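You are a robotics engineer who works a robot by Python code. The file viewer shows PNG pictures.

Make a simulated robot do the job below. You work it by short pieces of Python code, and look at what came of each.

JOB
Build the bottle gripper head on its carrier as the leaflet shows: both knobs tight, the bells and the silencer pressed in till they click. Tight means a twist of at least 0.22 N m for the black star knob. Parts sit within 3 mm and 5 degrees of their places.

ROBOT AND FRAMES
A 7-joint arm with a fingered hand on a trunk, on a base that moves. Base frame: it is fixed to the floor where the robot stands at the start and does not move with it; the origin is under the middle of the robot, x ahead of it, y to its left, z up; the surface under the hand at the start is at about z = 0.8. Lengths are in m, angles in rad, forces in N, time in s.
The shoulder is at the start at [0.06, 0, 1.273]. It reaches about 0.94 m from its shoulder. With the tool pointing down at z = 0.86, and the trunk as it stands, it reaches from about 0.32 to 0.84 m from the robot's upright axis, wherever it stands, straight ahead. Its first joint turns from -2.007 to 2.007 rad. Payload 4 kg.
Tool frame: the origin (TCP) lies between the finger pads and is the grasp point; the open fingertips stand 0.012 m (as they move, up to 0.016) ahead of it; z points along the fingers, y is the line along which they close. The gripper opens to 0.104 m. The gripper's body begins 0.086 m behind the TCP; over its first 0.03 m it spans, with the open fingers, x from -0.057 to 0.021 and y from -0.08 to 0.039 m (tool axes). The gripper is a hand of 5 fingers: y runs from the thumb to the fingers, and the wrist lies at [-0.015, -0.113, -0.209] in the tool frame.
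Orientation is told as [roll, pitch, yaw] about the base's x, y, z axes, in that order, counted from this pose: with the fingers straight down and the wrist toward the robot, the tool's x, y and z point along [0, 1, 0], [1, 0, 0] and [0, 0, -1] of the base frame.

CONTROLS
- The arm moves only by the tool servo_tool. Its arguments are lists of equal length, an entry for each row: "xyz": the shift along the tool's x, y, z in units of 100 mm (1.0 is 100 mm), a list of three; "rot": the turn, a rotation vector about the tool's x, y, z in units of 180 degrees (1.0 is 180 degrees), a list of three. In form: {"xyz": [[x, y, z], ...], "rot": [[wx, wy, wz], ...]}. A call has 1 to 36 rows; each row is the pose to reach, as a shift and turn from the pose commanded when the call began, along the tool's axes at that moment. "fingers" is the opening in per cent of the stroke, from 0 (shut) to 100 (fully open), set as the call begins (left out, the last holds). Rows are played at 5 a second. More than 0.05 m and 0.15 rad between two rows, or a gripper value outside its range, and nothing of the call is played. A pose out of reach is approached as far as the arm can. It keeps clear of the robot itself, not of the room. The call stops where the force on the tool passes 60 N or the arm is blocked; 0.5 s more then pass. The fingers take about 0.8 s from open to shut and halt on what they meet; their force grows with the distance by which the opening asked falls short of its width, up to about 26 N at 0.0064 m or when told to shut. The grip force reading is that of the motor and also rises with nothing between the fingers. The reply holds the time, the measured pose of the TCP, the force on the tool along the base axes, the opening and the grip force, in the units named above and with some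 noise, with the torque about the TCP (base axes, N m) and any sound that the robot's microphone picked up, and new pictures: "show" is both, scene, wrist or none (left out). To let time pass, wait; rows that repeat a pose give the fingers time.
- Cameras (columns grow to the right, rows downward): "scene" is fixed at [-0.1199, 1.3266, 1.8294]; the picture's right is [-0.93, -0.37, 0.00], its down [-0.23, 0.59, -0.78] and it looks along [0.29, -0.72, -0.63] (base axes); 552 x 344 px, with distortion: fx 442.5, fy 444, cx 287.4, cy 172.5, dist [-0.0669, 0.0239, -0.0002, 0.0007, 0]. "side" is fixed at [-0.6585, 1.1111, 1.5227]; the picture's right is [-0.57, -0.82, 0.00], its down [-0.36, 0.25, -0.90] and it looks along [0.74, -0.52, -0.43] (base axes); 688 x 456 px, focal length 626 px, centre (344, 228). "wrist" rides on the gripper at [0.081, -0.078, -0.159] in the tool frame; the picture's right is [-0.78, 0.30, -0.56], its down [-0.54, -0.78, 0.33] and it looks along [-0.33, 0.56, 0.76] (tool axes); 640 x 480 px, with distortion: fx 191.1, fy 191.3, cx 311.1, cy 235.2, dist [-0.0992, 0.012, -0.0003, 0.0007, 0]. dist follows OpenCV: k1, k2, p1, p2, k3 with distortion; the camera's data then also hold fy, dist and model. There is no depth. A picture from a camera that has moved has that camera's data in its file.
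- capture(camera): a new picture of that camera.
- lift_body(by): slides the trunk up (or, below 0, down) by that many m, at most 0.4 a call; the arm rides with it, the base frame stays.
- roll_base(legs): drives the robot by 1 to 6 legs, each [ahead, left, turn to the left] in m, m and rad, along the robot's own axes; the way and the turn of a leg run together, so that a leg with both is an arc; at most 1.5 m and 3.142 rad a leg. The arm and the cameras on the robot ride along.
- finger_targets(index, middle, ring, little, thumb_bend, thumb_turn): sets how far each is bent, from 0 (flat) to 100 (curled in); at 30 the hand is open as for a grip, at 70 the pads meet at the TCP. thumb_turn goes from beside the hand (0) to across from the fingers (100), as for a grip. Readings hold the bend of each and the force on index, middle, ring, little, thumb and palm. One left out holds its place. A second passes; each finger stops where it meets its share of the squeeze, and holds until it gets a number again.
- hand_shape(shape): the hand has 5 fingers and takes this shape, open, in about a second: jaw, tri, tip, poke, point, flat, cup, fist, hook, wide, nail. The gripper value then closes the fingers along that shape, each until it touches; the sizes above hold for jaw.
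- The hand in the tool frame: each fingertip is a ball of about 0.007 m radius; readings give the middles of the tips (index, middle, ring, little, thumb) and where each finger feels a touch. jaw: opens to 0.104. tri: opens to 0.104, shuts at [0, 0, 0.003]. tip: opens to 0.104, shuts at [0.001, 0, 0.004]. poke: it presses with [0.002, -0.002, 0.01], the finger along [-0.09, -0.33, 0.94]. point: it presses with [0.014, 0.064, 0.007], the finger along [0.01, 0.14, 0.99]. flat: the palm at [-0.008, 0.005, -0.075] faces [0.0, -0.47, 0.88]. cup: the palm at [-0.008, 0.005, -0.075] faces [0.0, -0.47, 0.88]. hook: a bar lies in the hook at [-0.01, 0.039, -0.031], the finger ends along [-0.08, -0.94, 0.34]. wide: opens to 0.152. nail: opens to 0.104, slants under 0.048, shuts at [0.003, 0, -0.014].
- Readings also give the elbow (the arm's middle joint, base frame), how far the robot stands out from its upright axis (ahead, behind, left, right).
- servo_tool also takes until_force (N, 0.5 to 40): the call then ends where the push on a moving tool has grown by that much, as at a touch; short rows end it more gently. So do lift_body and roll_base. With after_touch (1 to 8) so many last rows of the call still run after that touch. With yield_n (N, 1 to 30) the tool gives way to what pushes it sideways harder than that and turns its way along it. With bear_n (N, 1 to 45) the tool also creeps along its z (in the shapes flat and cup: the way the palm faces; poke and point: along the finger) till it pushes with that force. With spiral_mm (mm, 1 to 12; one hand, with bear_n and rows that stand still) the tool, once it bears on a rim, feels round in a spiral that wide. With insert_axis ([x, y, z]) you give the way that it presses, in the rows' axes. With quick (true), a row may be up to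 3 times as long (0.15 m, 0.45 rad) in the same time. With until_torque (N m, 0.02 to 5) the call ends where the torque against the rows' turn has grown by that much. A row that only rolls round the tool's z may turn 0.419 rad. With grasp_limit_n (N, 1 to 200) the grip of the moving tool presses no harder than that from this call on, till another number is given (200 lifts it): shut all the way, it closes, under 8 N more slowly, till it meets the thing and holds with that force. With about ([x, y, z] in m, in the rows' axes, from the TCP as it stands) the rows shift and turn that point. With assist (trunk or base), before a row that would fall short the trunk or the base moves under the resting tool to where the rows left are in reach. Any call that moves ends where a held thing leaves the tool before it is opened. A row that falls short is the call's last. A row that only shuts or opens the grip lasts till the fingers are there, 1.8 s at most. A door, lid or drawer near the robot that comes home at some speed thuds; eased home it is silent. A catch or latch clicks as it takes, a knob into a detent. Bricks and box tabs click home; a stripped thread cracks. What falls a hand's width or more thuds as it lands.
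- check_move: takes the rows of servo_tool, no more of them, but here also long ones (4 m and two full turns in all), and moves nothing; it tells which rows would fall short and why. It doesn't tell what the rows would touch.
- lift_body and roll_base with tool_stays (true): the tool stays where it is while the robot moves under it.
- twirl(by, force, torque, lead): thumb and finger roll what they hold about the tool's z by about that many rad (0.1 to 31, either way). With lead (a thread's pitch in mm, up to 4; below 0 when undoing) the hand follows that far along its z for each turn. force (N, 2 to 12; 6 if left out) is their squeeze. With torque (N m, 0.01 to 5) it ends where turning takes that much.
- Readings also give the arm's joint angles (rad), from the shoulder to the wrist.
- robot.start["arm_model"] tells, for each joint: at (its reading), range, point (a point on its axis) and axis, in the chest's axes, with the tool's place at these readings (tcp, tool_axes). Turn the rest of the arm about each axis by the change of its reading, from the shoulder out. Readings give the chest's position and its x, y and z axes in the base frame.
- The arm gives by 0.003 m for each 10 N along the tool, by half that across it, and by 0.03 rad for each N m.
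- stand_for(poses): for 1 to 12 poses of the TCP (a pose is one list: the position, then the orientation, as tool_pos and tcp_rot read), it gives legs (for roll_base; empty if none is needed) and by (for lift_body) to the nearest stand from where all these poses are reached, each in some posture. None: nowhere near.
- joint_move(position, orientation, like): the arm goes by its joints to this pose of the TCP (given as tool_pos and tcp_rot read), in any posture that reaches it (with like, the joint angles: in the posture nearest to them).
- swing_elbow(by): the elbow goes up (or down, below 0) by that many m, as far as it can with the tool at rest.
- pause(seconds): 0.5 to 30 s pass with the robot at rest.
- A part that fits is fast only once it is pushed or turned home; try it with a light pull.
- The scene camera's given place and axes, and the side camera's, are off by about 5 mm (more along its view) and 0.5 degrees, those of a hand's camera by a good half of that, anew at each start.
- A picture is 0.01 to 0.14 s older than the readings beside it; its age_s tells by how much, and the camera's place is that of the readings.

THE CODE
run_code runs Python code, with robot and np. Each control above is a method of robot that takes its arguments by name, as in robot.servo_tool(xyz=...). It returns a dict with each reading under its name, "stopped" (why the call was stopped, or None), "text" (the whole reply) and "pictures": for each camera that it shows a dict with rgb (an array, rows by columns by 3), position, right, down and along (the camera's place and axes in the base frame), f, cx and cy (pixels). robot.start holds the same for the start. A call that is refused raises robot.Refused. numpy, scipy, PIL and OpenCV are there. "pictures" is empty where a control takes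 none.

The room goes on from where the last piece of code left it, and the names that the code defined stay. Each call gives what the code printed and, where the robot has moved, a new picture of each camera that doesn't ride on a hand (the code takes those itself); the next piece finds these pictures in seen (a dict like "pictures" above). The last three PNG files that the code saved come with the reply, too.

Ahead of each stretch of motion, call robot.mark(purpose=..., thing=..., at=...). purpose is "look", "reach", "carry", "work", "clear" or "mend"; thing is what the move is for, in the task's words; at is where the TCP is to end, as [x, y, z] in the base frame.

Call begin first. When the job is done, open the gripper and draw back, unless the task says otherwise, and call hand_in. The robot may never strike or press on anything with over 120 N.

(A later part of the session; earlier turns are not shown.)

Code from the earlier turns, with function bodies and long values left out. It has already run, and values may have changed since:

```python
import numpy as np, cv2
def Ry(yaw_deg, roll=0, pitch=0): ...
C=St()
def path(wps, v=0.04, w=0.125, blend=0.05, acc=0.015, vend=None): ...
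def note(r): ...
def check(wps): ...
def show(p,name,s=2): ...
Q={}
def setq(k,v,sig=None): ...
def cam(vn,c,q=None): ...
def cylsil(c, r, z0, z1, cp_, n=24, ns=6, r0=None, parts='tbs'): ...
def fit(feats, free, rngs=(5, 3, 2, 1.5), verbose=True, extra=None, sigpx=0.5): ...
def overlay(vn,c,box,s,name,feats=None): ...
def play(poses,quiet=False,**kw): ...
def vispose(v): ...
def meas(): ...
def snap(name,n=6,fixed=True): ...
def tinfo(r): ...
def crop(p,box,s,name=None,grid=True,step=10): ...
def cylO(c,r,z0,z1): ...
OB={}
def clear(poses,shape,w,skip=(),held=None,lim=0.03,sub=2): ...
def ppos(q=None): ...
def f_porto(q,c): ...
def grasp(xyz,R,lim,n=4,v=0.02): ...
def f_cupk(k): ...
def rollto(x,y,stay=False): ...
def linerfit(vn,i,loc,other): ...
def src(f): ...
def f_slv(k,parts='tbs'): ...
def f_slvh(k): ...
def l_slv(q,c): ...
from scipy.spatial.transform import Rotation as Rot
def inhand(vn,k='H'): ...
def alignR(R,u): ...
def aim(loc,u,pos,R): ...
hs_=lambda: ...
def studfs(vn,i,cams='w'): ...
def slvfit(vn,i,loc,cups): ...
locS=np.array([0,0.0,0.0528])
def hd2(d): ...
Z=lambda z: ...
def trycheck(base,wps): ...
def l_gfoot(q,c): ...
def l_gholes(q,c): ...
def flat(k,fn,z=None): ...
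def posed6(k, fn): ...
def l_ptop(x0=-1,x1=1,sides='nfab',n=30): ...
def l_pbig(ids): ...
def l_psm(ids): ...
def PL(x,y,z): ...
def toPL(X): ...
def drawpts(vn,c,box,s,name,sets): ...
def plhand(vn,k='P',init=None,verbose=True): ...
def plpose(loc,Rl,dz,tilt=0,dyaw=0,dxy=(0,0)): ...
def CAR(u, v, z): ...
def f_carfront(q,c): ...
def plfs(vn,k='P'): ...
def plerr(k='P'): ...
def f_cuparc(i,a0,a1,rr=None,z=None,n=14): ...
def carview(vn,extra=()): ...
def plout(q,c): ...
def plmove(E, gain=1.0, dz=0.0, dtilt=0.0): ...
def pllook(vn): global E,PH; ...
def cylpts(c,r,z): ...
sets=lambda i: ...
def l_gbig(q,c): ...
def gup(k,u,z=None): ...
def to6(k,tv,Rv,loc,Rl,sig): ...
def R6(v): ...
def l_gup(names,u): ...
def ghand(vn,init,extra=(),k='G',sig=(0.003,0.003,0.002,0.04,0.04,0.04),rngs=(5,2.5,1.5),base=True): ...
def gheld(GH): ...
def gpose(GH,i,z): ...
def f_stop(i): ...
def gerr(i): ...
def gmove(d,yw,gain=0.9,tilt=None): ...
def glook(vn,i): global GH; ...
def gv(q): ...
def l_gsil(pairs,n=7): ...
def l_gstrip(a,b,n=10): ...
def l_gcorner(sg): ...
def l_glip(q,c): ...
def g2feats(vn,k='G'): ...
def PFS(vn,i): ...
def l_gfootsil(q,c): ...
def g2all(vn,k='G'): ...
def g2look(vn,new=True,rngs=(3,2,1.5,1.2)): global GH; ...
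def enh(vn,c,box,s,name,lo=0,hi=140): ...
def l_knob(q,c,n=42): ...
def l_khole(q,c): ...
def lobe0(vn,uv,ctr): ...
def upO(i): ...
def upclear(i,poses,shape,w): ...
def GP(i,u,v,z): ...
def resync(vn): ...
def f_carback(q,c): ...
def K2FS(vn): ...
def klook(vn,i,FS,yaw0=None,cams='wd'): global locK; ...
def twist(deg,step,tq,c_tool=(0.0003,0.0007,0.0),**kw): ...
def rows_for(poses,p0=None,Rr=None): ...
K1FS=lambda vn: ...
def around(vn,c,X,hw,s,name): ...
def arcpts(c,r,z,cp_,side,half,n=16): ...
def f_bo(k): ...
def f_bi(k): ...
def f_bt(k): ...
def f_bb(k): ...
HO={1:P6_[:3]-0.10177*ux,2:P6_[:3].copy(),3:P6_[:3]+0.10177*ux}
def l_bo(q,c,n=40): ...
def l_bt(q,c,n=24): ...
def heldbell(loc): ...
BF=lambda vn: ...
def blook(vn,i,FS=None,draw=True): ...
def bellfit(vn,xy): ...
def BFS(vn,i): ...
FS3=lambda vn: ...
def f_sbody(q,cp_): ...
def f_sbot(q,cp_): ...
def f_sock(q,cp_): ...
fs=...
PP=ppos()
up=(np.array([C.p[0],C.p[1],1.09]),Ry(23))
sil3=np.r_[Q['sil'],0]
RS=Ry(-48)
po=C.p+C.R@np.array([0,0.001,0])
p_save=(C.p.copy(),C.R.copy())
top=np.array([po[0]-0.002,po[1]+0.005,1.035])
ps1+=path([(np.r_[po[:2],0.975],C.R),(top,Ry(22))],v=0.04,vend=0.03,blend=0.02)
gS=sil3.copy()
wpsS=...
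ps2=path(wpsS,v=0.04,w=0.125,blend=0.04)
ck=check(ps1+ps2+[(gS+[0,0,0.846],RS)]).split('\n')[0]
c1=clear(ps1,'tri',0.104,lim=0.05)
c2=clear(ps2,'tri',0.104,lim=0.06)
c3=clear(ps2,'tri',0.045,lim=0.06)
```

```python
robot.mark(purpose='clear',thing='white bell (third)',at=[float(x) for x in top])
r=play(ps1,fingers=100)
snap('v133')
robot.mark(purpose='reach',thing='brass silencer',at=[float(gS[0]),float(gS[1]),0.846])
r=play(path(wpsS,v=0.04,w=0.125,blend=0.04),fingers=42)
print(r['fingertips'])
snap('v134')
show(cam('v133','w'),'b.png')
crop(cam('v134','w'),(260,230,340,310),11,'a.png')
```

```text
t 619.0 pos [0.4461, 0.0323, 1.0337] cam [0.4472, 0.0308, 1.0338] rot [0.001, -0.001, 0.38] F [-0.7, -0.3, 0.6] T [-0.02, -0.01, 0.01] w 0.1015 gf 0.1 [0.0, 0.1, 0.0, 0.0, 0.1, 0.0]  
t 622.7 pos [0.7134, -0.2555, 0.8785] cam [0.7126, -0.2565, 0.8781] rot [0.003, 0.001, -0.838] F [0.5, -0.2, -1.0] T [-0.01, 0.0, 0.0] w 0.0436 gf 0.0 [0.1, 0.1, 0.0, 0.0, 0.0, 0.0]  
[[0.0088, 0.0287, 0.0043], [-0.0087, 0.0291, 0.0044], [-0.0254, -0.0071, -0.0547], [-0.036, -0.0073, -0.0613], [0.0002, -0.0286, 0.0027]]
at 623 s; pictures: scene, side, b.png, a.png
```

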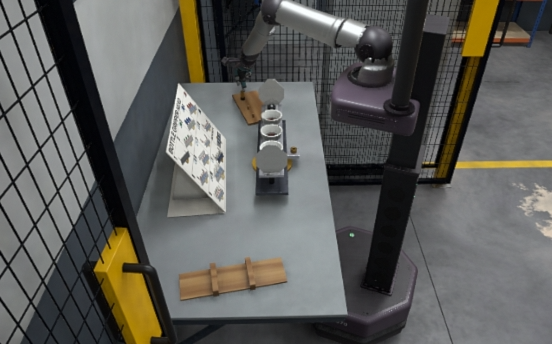

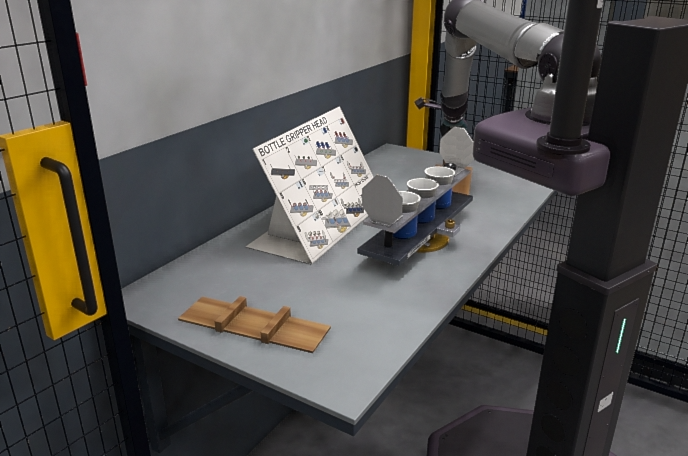

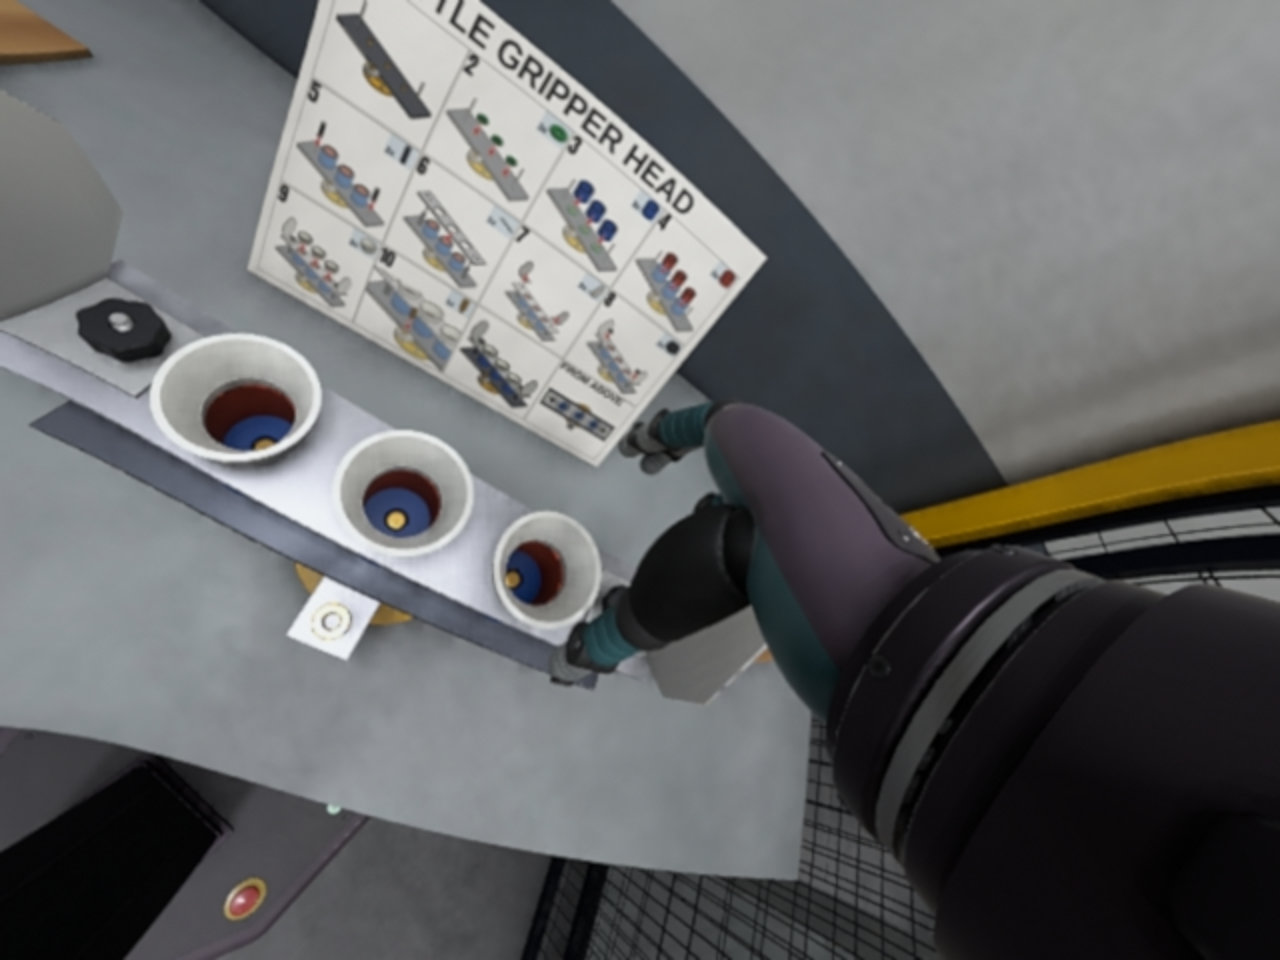

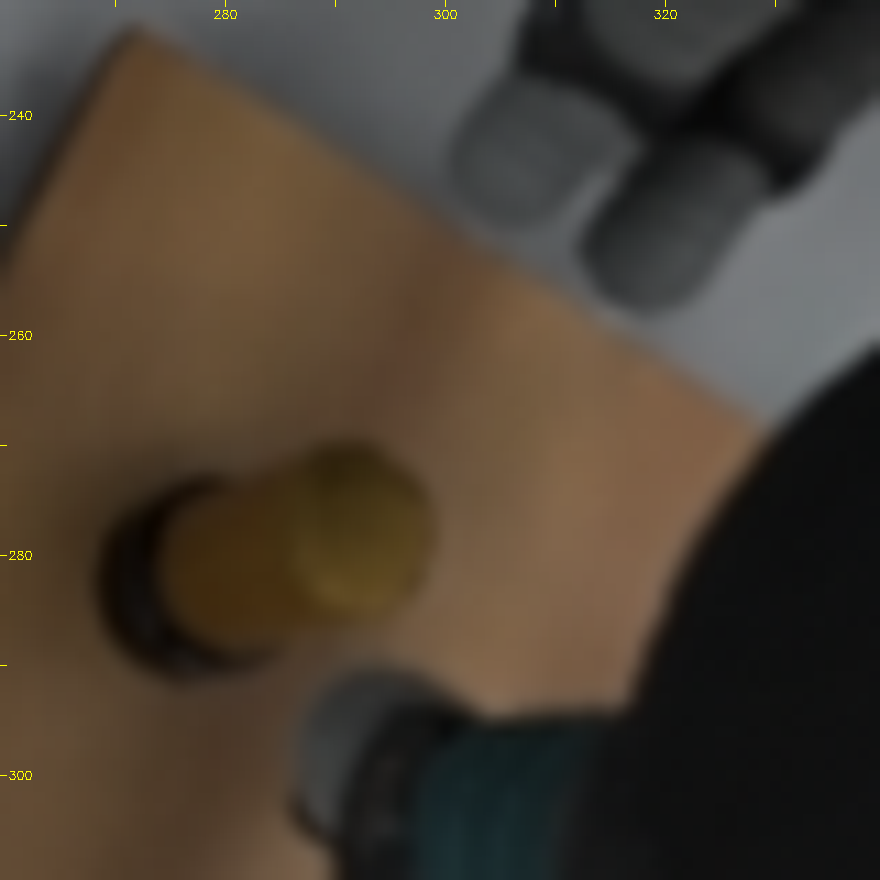

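```python
fit([('v133','w',posed6('P',l_ptop(-0.9,0.6,'n',40)),'la'),('v133','w',f_porto,'y'),('v133','w',posed6('K1',l_knob),'k')],['v_v133'],rngs=(3,1.5),verbose=False)
for i in (1,2,3):
    setq('SB',np.r_[HO[i][:2],0.9495,0,0,0],(0.002,0.002,0.003,0.03,0.03,1e-5))
    fit([('v133','w',posed6('SB',l_bo),'l'),('v133','w',posed6('SB',l_bt),'l')],['SB'],rngs=(2,1.2),verbose=False); print(i,np.round((Q['SB'][:3]-HO[i])*1000,1),np.round(np.degrees(Q['SB'][3:5]),1))
setq('sd',[0.0085,0.8535,0.8235,0.0105,0.8106],[0.0002,0.001,0.001,0.0002,0.0005])
setq('sil',Q['sil'][:2],[0.005,0.005])
fit([('v134','w',f_sbody,'k'),('v134','w',f_sbot,'y'),('v134','w',f_sock,'k')],['sil','sd'],rngs=(4,2.5,1.5,1.2))
overlay('v134','w',(260,255,310,305),16,'a.png')
pv,Rv=vispose('v134'); print(pv,meas()[0],C.p,Rv.T@(np.r_[Q['sil'],Q['sd'][1]]-pv)*1000)
```

```text
1 [ 0.2 -0.2 24.6] [0.8 0.3]
2 [-0.4 -0.5 26.7] [-1.3  1. ]
3 [-0.2 -0.4 25.8] [0.6 0.8]
n 55 med|e| 0.132
  sil [ 0.7108 -0.2538] +- [0.1 0.3]
  sd [0.0087 0.8538 0.8241 0.0106 0.8105] +- [0.1 0.6 0.7 0.2 0.5]
[ 0.71316854 -0.25579485  0.87838538] [ 0.71316292 -0.25579107  0.87837592] [ 0.7114 -0.2527  0.877 ] [-0.43528971 -3.0894306  24.56142389]
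at 623 s; pictures: a.png
```

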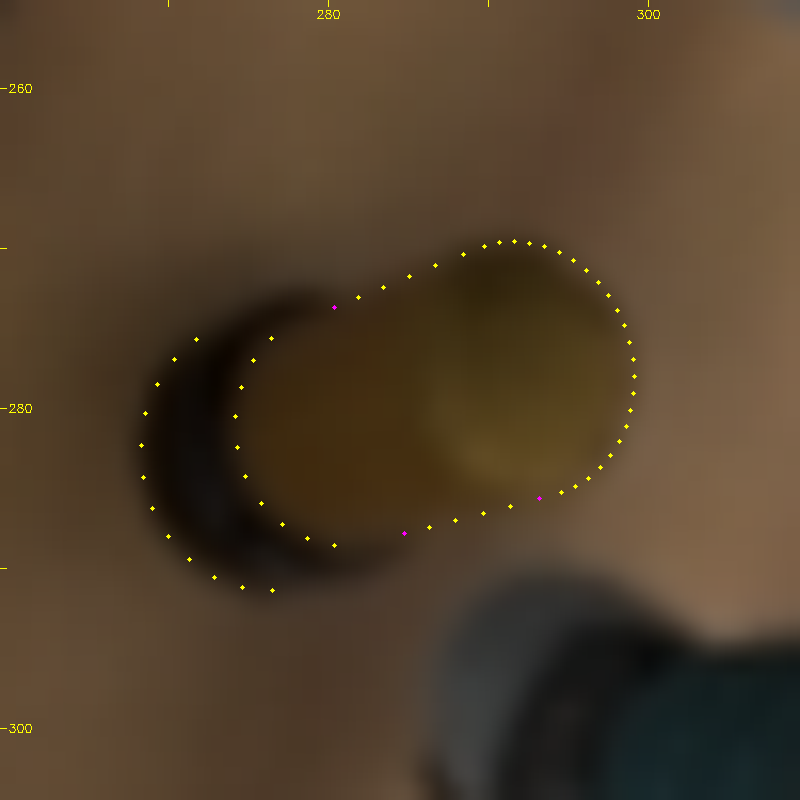

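```python
print('locS',locS)
off=np.array([0.0,float(np.clip(locS[1],-0.001,0.003)),0])
tg=np.r_[Q['sil'],0.846]-RS@off
tg[:2]=pv[:2]+0.8*(tg[:2]-pv[:2])
r=grasp(tg,RS,12)
snap('v135')
crop(cam('v135','w'),(265,230,345,310),11,'a.png')
```

```text
locS [0.     0.     0.0528]
t 626.5 pos [0.7095, -0.252, 0.8458] cam [0.7108, -0.2521, 0.8456] rot [0.0, 0.002, -0.837] F [-0.1, 0.8, -0.5] T [-0.01, 0.01, -0.01] w 0.0099 gf 10.1 [4.3, 3.9, 0.1, 0.0, 7.7, 0.0]  
    ['mean force: [-0.03, -0.24, 0.06]', 'touch: [[0.0063, 0.0077, 0.004], [-0.0048, 0.0057, 0.0039], -, -, [0.0007, -0.0072, 0.003]]']
  tip 0 [0.0089, 0.0115, 0.0046] touch-centre [-2.6 -3.8 -0.6] 4.3
  tip 1 [-0.0096, 0.0088, 0.0037] touch-centre [ 4.8 -3.1  0.2] 3.9
  tip 4 [0.0007, -0.0132, 0.0031] touch-centre [ 0.   6.  -0.1] 7.7
at 626 s; pictures: scene, side, a.png
```

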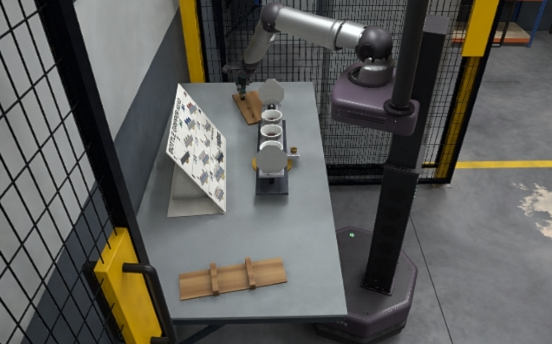

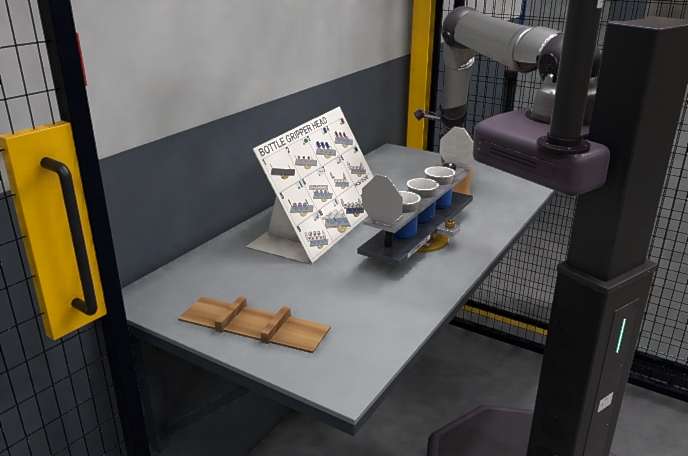

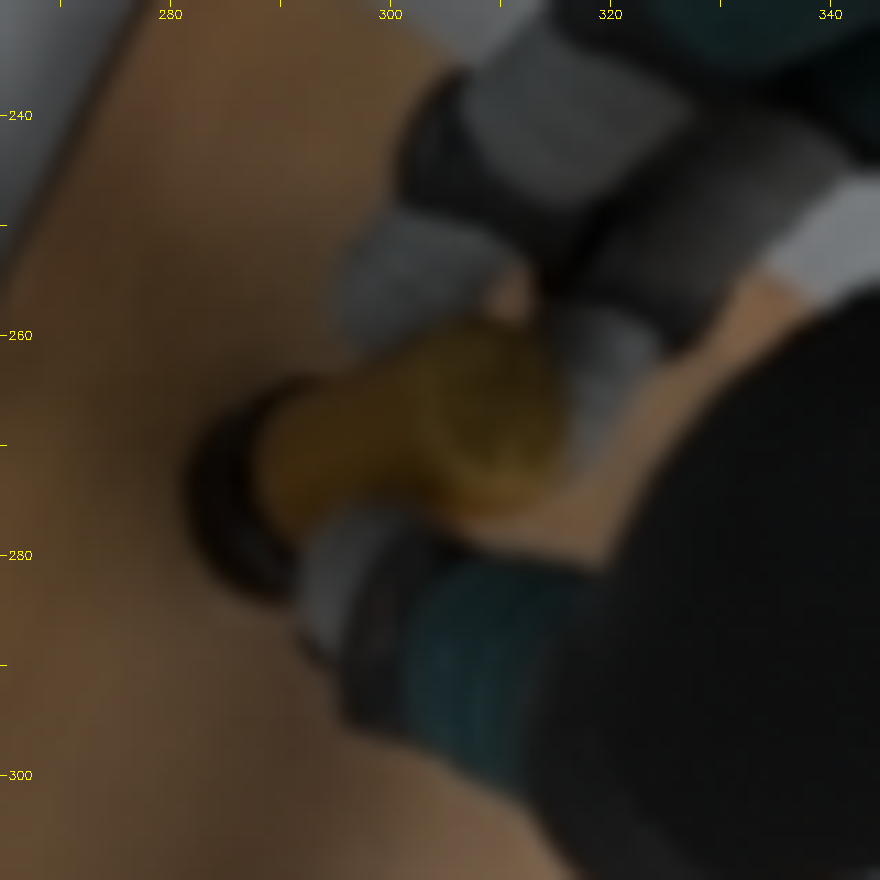

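```python
def l_sb(q,c): return cylsil(np.zeros(2),0.0086,-0.026,-0.001,c,parts='ts')
def l_sbb(q,c): return arcpts(np.zeros(2),0.0086,-0.030,c,'near',1.3,10)
setq('SI',np.r_[Q['sil'],0.8538,0,0,0],(0.002,0.002,0.001,0.03,0.03,1e-5))
fit([('v135','w',posed6('SI',l_sb),'ya'),('v135','w',posed6('SI',l_sbb),'y')],['SI'],rngs=(3,1.5,1.2))
overlay('v135','w',(275,245,325,295),16,'b.png')
pv,Rv=vispose('v135'); locSi=Rv.T@(Q['SI'][:3]-pv); print(locSi*1000)
robot.mark(purpose='carry',thing='brass silencer',at=[float(PP[0]),float(PP[1]),0.89])
z0=C.p[2]
r=play([(np.r_[C.p[:2],z0+dz],C.R.copy()) for dz in (0.002,0.006,0.012,0.02,0.03,0.04)],grasp_limit_n=18)
tinfo(r)
snap('v136')
crop(cam('v136','w'),(265,230,345,310),11,'a.png')
around('v136','s',np.r_[Q['sil'],0.85],22,18,'c.png')
```

```text
n 31 med|e| 0.159
  SI [ 0.7116 -0.2528  0.8533 -0.0241  0.0227  0.    ] +- [ 0.2  0.7  0.9 16.6 15.3  0. ]
[ 0.81300059  1.7037912  -7.59493172]
t 628.3 pos [0.7094, -0.2526, 0.885] cam [0.7103, -0.253, 0.8858] rot [0.0, 0.0, -0.836] F [-0.2, -0.3, -0.1] T [0.01, -0.02, 0.01] w 0.0096 gf 15.9 [9.2, 8.8, 0.0, 0.1, 13.6, 0.1]  
    ['touch: [[0.0055, 0.009, 0.0039], [-0.0057, 0.0049, 0.007], -, -, [0.0007, -0.0078, 0.003]]']
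  tip 0 [0.0079, 0.0132, 0.0038] touch-centre [-2.4 -4.2  0.1] 9.2
  tip 1 [-0.0105, 0.0067, 0.0026] touch-centre [ 4.8 -1.8  4.4] 8.8
  tip 4 [0.0004, -0.0126, 0.0021] touch-centre [0.3 4.8 0.9] 13.6
at 628 s; pictures: scene, side, b.png, a.png, c.png
```

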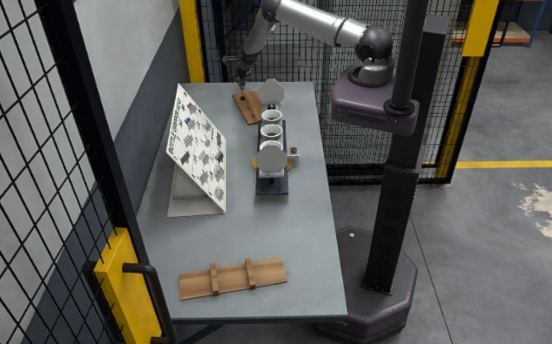

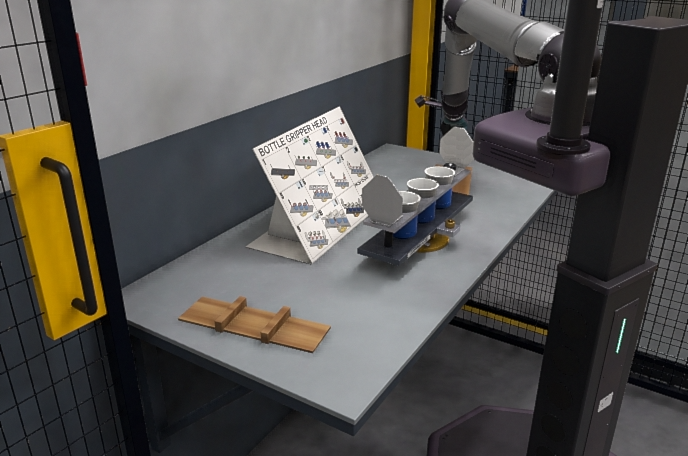

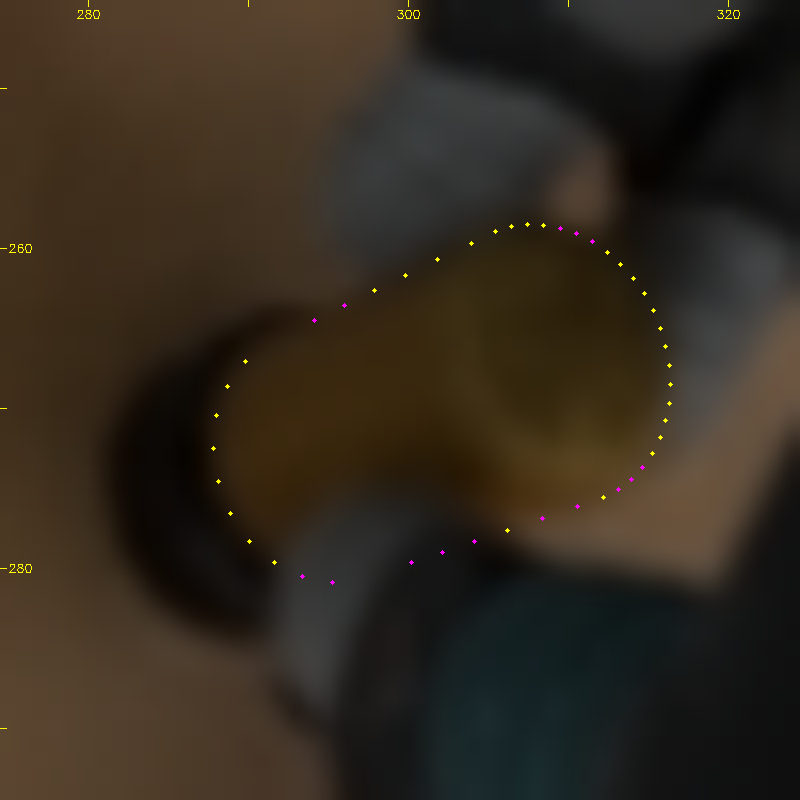

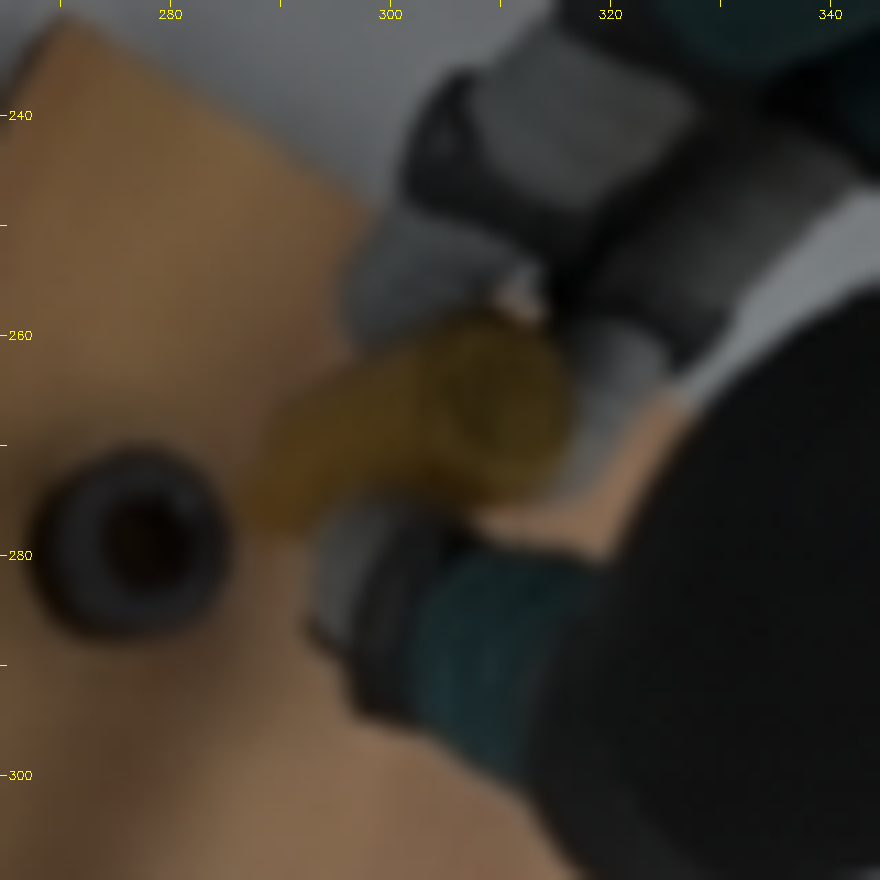

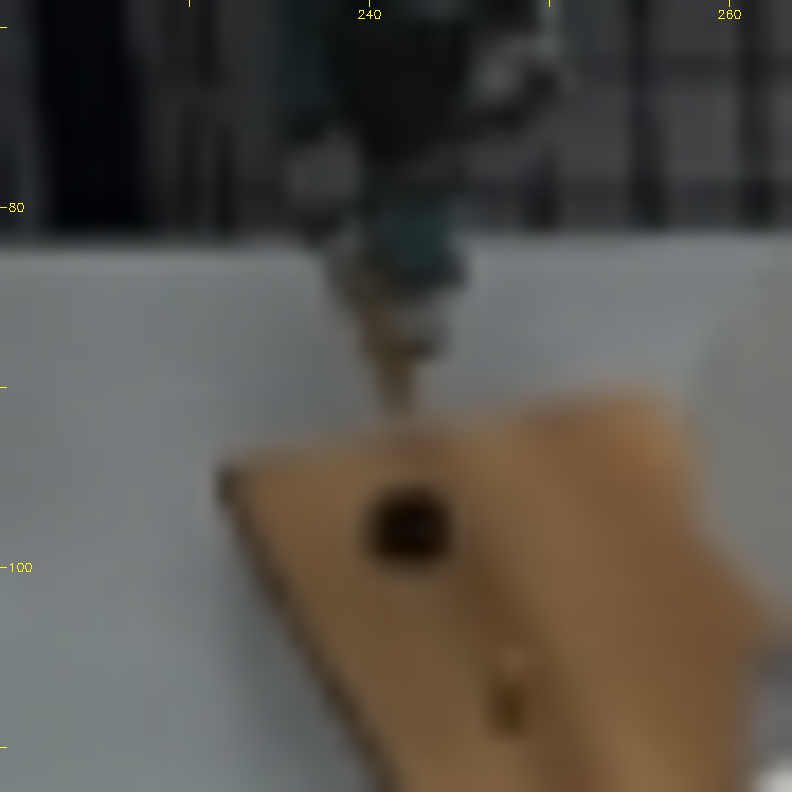

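```python
r=robot.pause(seconds=1.0); note(r); tinfo(r); print(r['bend'], r['gripper_width'])
snap('v137')
pv,Rv=vispose('v137')
def l_stem(q,c): return arcpts(np.zeros(2),q['stm'][0],-q['stm'][1],c,'near',1.4,8)
setq('stm',[0.005,0.042],[0.0007,0.002])
setq('SI',np.r_[pv+Rv@locSi,0,0,0],(0.002,0.002,0.001,0.08,0.08,1e-5))
def l_sb2(q,c): return cylsil(np.zeros(2),0.0086,-0.026,-0.001,c,parts='ts')
fit([('v137','w',posed6('SI',l_sb2),'ya')],['SI'],rngs=(3,1.5,1.2))
fs=[('v137','w',posed6('SI',l_sb2),'ya'),('v137','w',posed6('SI',l_sbb),'y'),('v137','w',posed6('SI',l_stem),'y')]
overlay('v137','w',(275,245,325,295),16,'b.png',feats=fs)
enh('v137','w',(275,245,325,295),16,'a.png',lo=10,hi=110)
print(Rv.T@(Q['SI'][:3]-pv)*1000)
```

```text
tip 0 [0.0079, 0.0132, 0.0038] touch-centre [-2.1 -3.9  0.1] 9.1
  tip 1 [-0.0105, 0.0067, 0.0026] touch-centre [ 5.1 -1.1  3.5] 8.7
  tip 4 [0.0004, -0.0126, 0.0021] touch-centre [0.7 4.2 0.3] 13.2
[66.0, 70.0, 100.0, 100.0, 65.0, 100.0] 0.0096
n 24 med|e| 0.139
  SI [ 0.7121 -0.2543  0.8924 -0.0476  0.0408  0.    ] +- [ 0.3  0.9  0.9 72.3 36.4  0. ]
[ 0.78891687  2.73822439 -7.30418082]
at 629 s; pictures: scene, side, b.png, a.png
```

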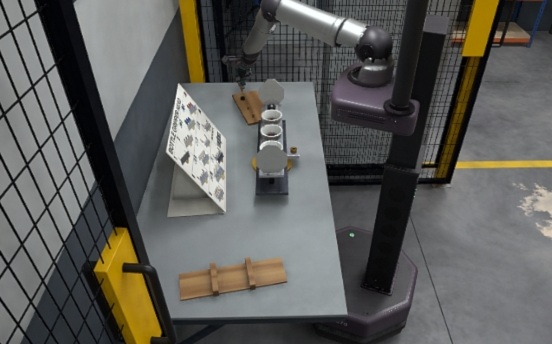

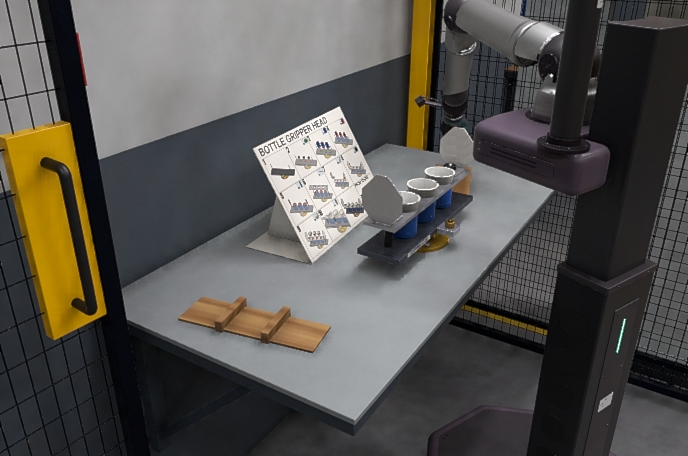

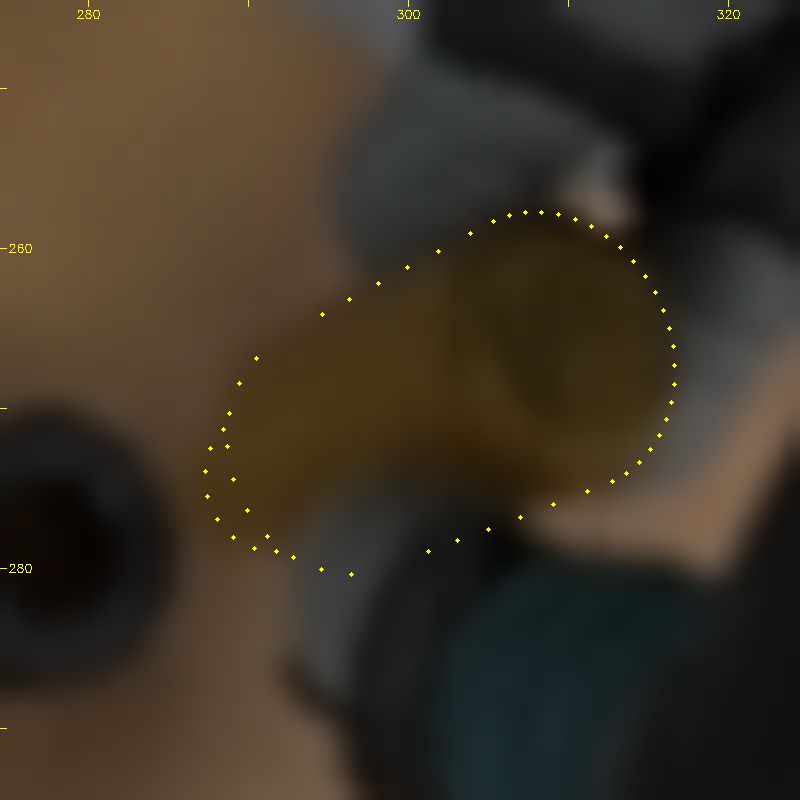

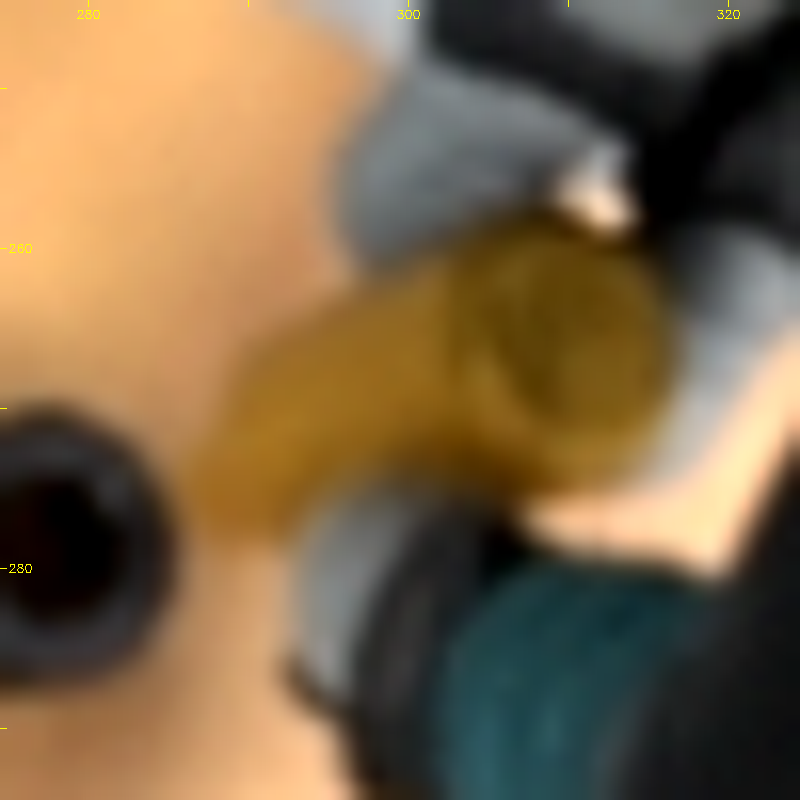

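```python
fit([('v137','w',posed6('SI',l_sb2),'ya'),('v137','w',posed6('SI',l_stem),'ya')],['SI','stm'],rngs=(2,1.5,1.2))
overlay('v137','w',(275,245,325,295),16,'b.png',feats=fs)
def siaxis(): return Rot.from_rotvec([Q['SI'][3],Q['SI'][4],0]).as_matrix()@np.array([0,0,-1.0])
pv,Rv=vispose('v137'); locSi=Rv.T@(Q['SI'][:3]-pv); uSi=Rv.T@siaxis(); print(locSi*1000,uSi, np.degrees(np.arccos(uSi[2])))
def level(R,u):
    w=R@u; ax=np.cross(w,[0,0,-1.0]); s=np.linalg.norm(ax)
    return Rot.from_rotvec(ax/s*np.arcsin(s)).as_matrix()@R if s>1e-9 else R
resync('v137')
RPo=level(Ry(-72),uSi)
LS=0.043
pP=PP+np.array([0,0,0.009])-RPo@(locSi+LS*uSi)
hs2=np.array([np.r_[locSi+uSi*d_,r_] for d_,r_ in ((0.008,0.009),(0.022,0.009),(0.038,0.005))])
wps=[(np.r_[C.p[:2]+[-0.01,0.01],0.97],C.R),(np.array([0.63,-0.17,1.10]),Ry(-53)),(np.array([0.50,-0.05,1.13]),Ry(-62)),(np.array([0.37,0.05,1.08]),RPo),(pP+[-0.008,-0.004,0.085],RPo),(pP+[0,0,0.03],RPo),(pP,RPo)]
ps=path(wps,v=0.04,w=0.12,blend=0.04)
print(pP,len(ps),check(ps+[(pP+[0,0,-0.025],RPo)]).split('\n')[0],clear(ps,'tri',0.017,held=hs2,lim=0.06,skip=('sil',)))
print(clear([(pP+[0,0,-0.022],RPo)]*2,'tri',0.04,lim=0.04,skip=('port',)))
```

```text
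n 26 med|e| 0.128
  SI [ 0.712  -0.2541  0.8923 -0.0766  0.0347 -0.    ] +- [ 0.2  0.9  0.9 61.1 23.6  0. ]
  stm [0.0048 0.0418] +- [0.6 2. ]
[ 0.8306403   2.62632591 -7.22046049] [-0.07780047  0.03307752  0.99642007] 4.849581665231762
[0.33429312 0.09486543 0.91275633] 22 every row is in reach [('port', 7, 'held', 21), ('plate', 25, 'index', 20), ('whiteA', 28, 'index', 20), ('cup2', 32, 'index', 21), ('carrier', 33, 'held', 21), ('up2', 51, 'held', 10.5), ('gd2', 52, 'held', 10.5), ('whiteB', 55, 'thumb', 21), ('whiteR', 56, 'index', 21), ('cup1', 60, 'thumb', 21)]
[('plate', 27, 'index', 0), ('carrier', 30, 'index', 0), ('cup2', 36, 'index', 0), ('whiteA', 36, 'index', 0.5)]
at 629 s; pictures: scene, side, b.png
```

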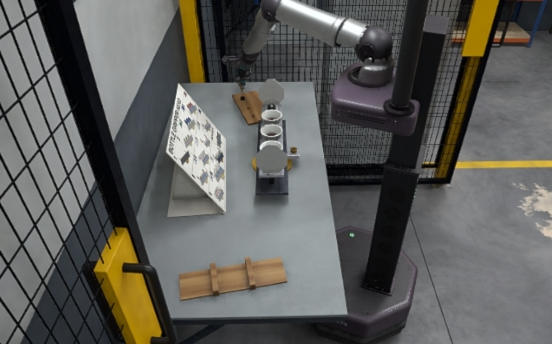

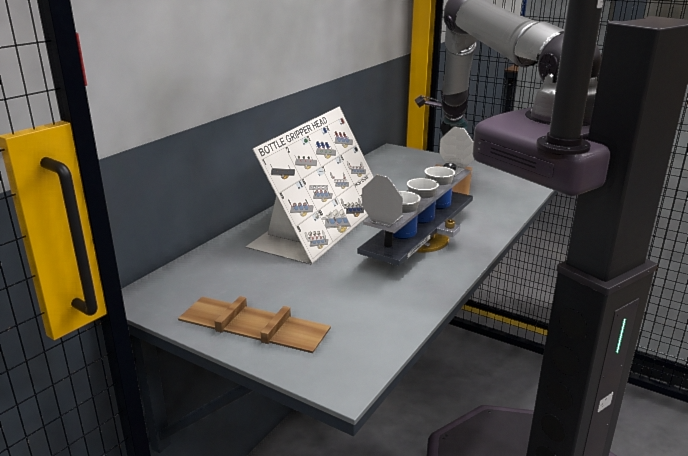

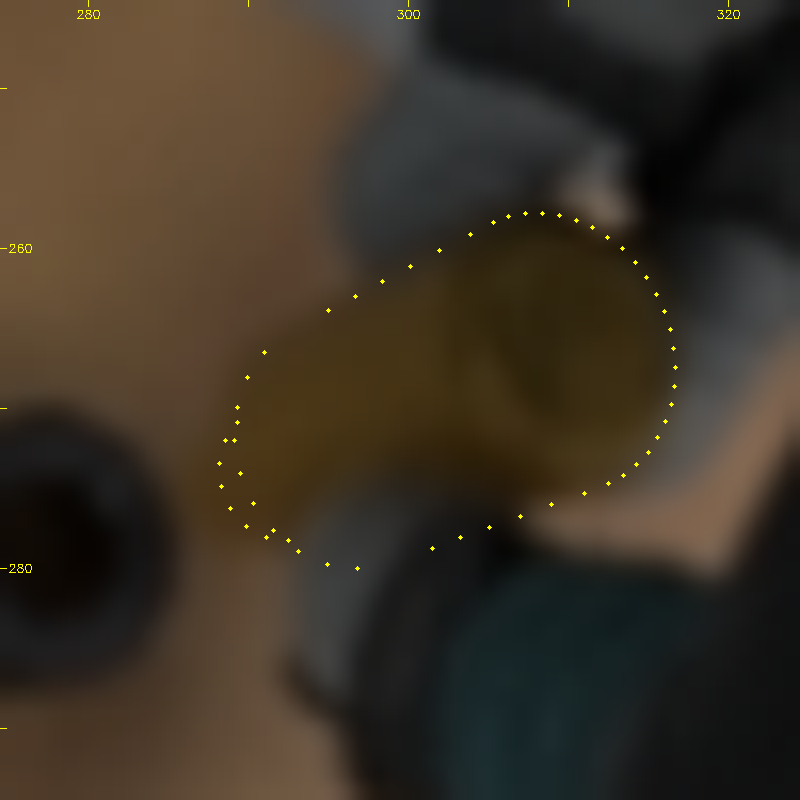

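```python
uSi=np.array([-0.022,0.015,1.0]); uSi/=np.linalg.norm(uSi)
setq('stm',[0.005,0.042],[0.0007,0.002])
RPo=level(Ry(-72),uSi)
pP=PP+np.array([0,0,0.009])-RPo@(locSi+LS*uSi)
wps=[(np.r_[C.p[:2]+[-0.01,0.01],0.97],C.R),(np.array([0.63,-0.17,1.10]),Ry(-53)),(np.array([0.50,-0.05,1.13]),Ry(-62)),(np.array([0.37,0.05,1.08]),RPo),(pP+[-0.008,-0.004,0.085],RPo),(pP+[0,0,0.03],RPo),(pP,RPo)]
ps=path(wps,v=0.04,w=0.12,blend=0.04)
ck=check(ps+[(pP+[0,0,-0.025],RPo)]).split('\n')[0]; cl_=clear(ps,'tri',0.017,held=hs2,lim=0.04,skip=('sil',))
print(pP,len(ps),ck,cl_)
if ck.startswith('every'):
    r=play(ps); tinfo(r)
    snap('v138')
    show(cam('v138','w'),'w.png')
    around('v138','d',PP+[0,0,0.02],22,18,'a.png')
    around('v138','s',PP+[0,0,0.02],22,18,'b.png')
```

```text
[0.33395077 0.09461713 0.91273191] 22 every row is in reach [('port', 7, 'held', 21), ('plate', 25, 'index', 21), ('whiteA', 29, 'index', 20), ('cup2', 33, 'index', 21), ('carrier', 34, 'held', 21)]
t 634.9 pos [0.3327, 0.0959, 0.914] cam [0.3326, 0.0937, 0.9125] rot [0.021, 0.018, -1.26] F [0.9, 0.3, -0.1] T [0.02, 0.0, 0.0] w 0.0091 gf 17.9 [9.8, 8.7, 0.0, 0.0, 15.2, 0.0]  
    ['touch: [[0.0074, 0.0089, 0.003], [-0.0054, 0.0049, 0.0052], -, -, [0.0003, -0.0082, 0.0026]]']
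  tip 0 [0.0088, 0.012, 0.0038] touch-centre [-1.4 -3.1 -0.8] 9.8
  tip 1 [-0.0091, 0.0067, 0.0033] touch-centre [ 3.7 -1.8  1.9] 8.7
  tip 4 [-0.0018, -0.0122, 0.0019] touch-centre [2.1 4.  0.7] 15.2
at 635 s; pictures: scene, side, w.png, a.png, b.png
```

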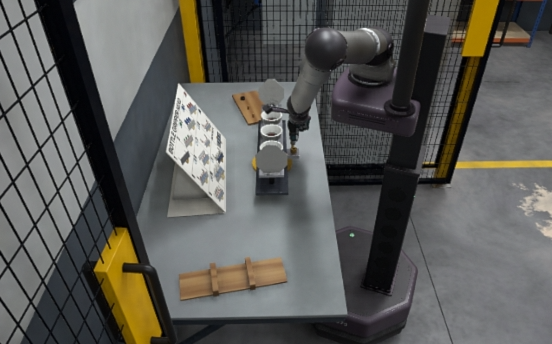

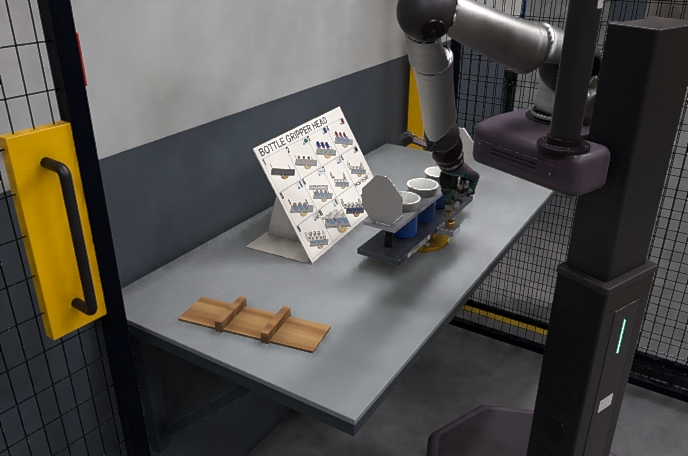

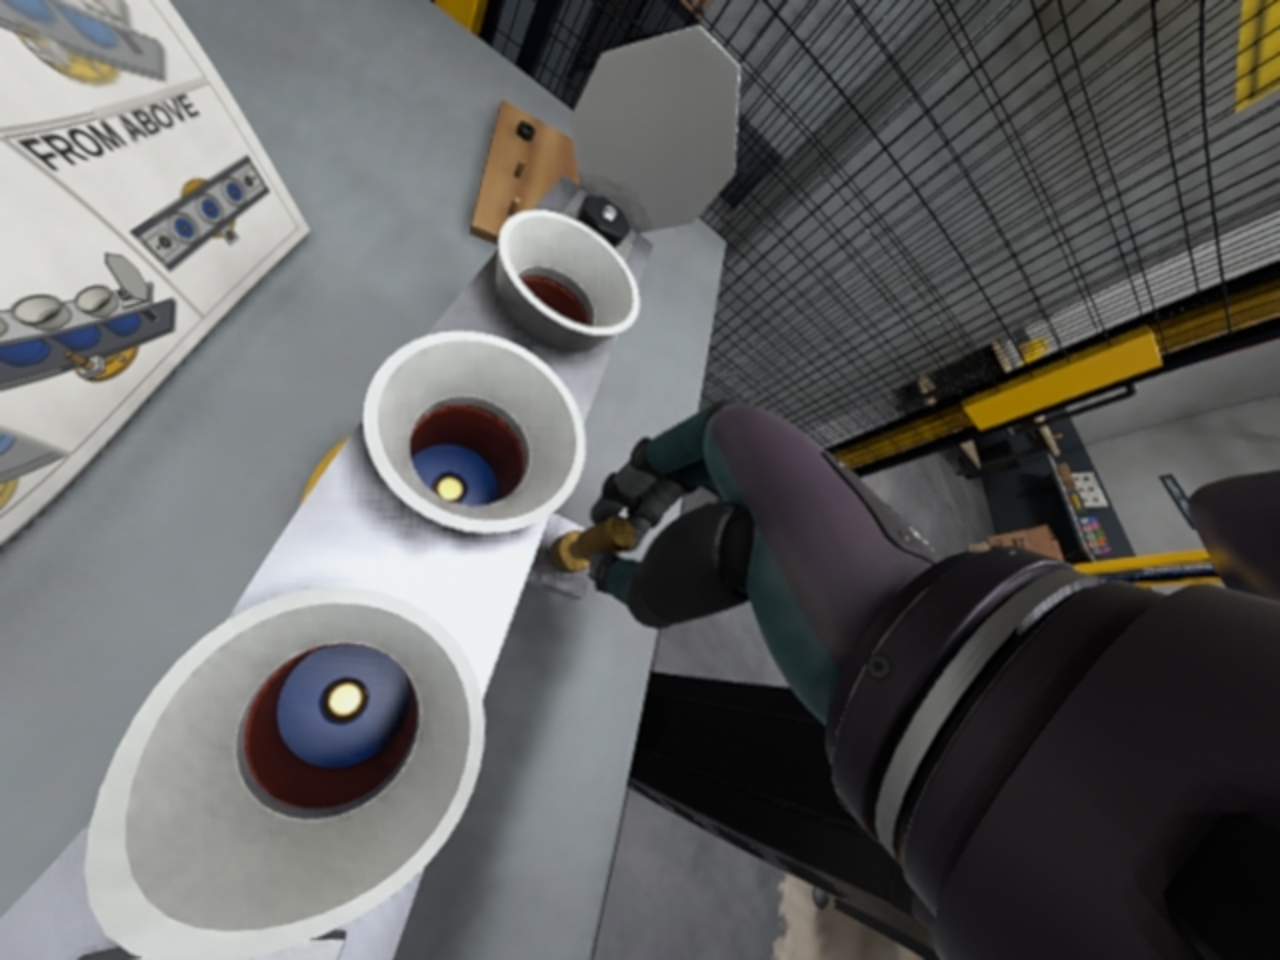

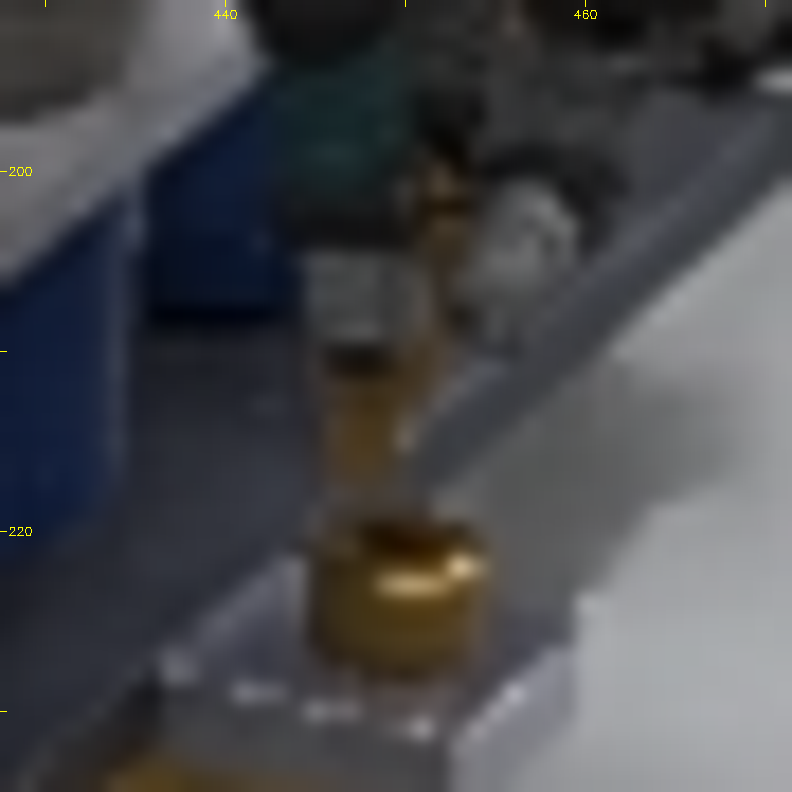

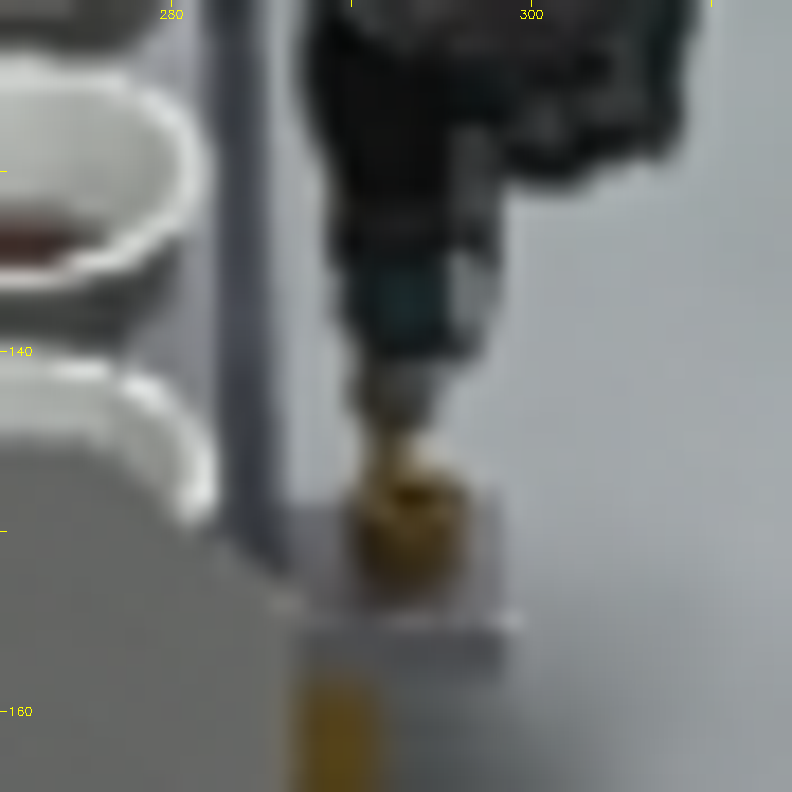

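```python
setq('SB1',np.r_[HO[1][:2]+[0.0003,0],0.9502,0,0,0],[1e-4]*6); setq('SB2',np.r_[HO[2][:2]+[0.0003,-0.0002],0.9502,0,0,0],[1e-4]*6); setq('SB3',np.r_[HO[3][:2]+[0.0,-0.0003],0.9502,0,0,0],[1e-4]*6)
def SFS(vn):
    fs=[(vn,'w',posed6('P',l_ptop(-0.6,0.6,'n',30)),'la')]
    for k in ('SB1','SB2','SB3'): fs+=[(vn,'w',posed6(k,l_bo),'la')]
    fs+=[(vn,'w',posed6('SB2',l_bt),'l')]
    return fs
fit(SFS('v138'),['v_v138'],rngs=(4,2,1.5))
overlay('v138','w',(150,90,350,340),4,'c.png',feats=SFS('v138')+[('v138','w',f_porto,'y')])
pv,Rv=vispose('v138'); print(pv,meas()[0],C.p)
enh('v138','w',(265,245,325,305),15,'a.png',lo=10,hi=160)
```

```text
n 119 med|e| 0.268
  v_v138 [-0.003  -0.0012 -0.003  -0.0006 -0.0024  0.0025] +- [0.2 0.2 0.1 0.8 1.2 1. ]
[0.33613554 0.0968161  0.91336751] [0.33266142 0.0952448  0.91356368] [0.33395077 0.09461713 0.91273191]
at 635 s; pictures: c.png, a.png
```

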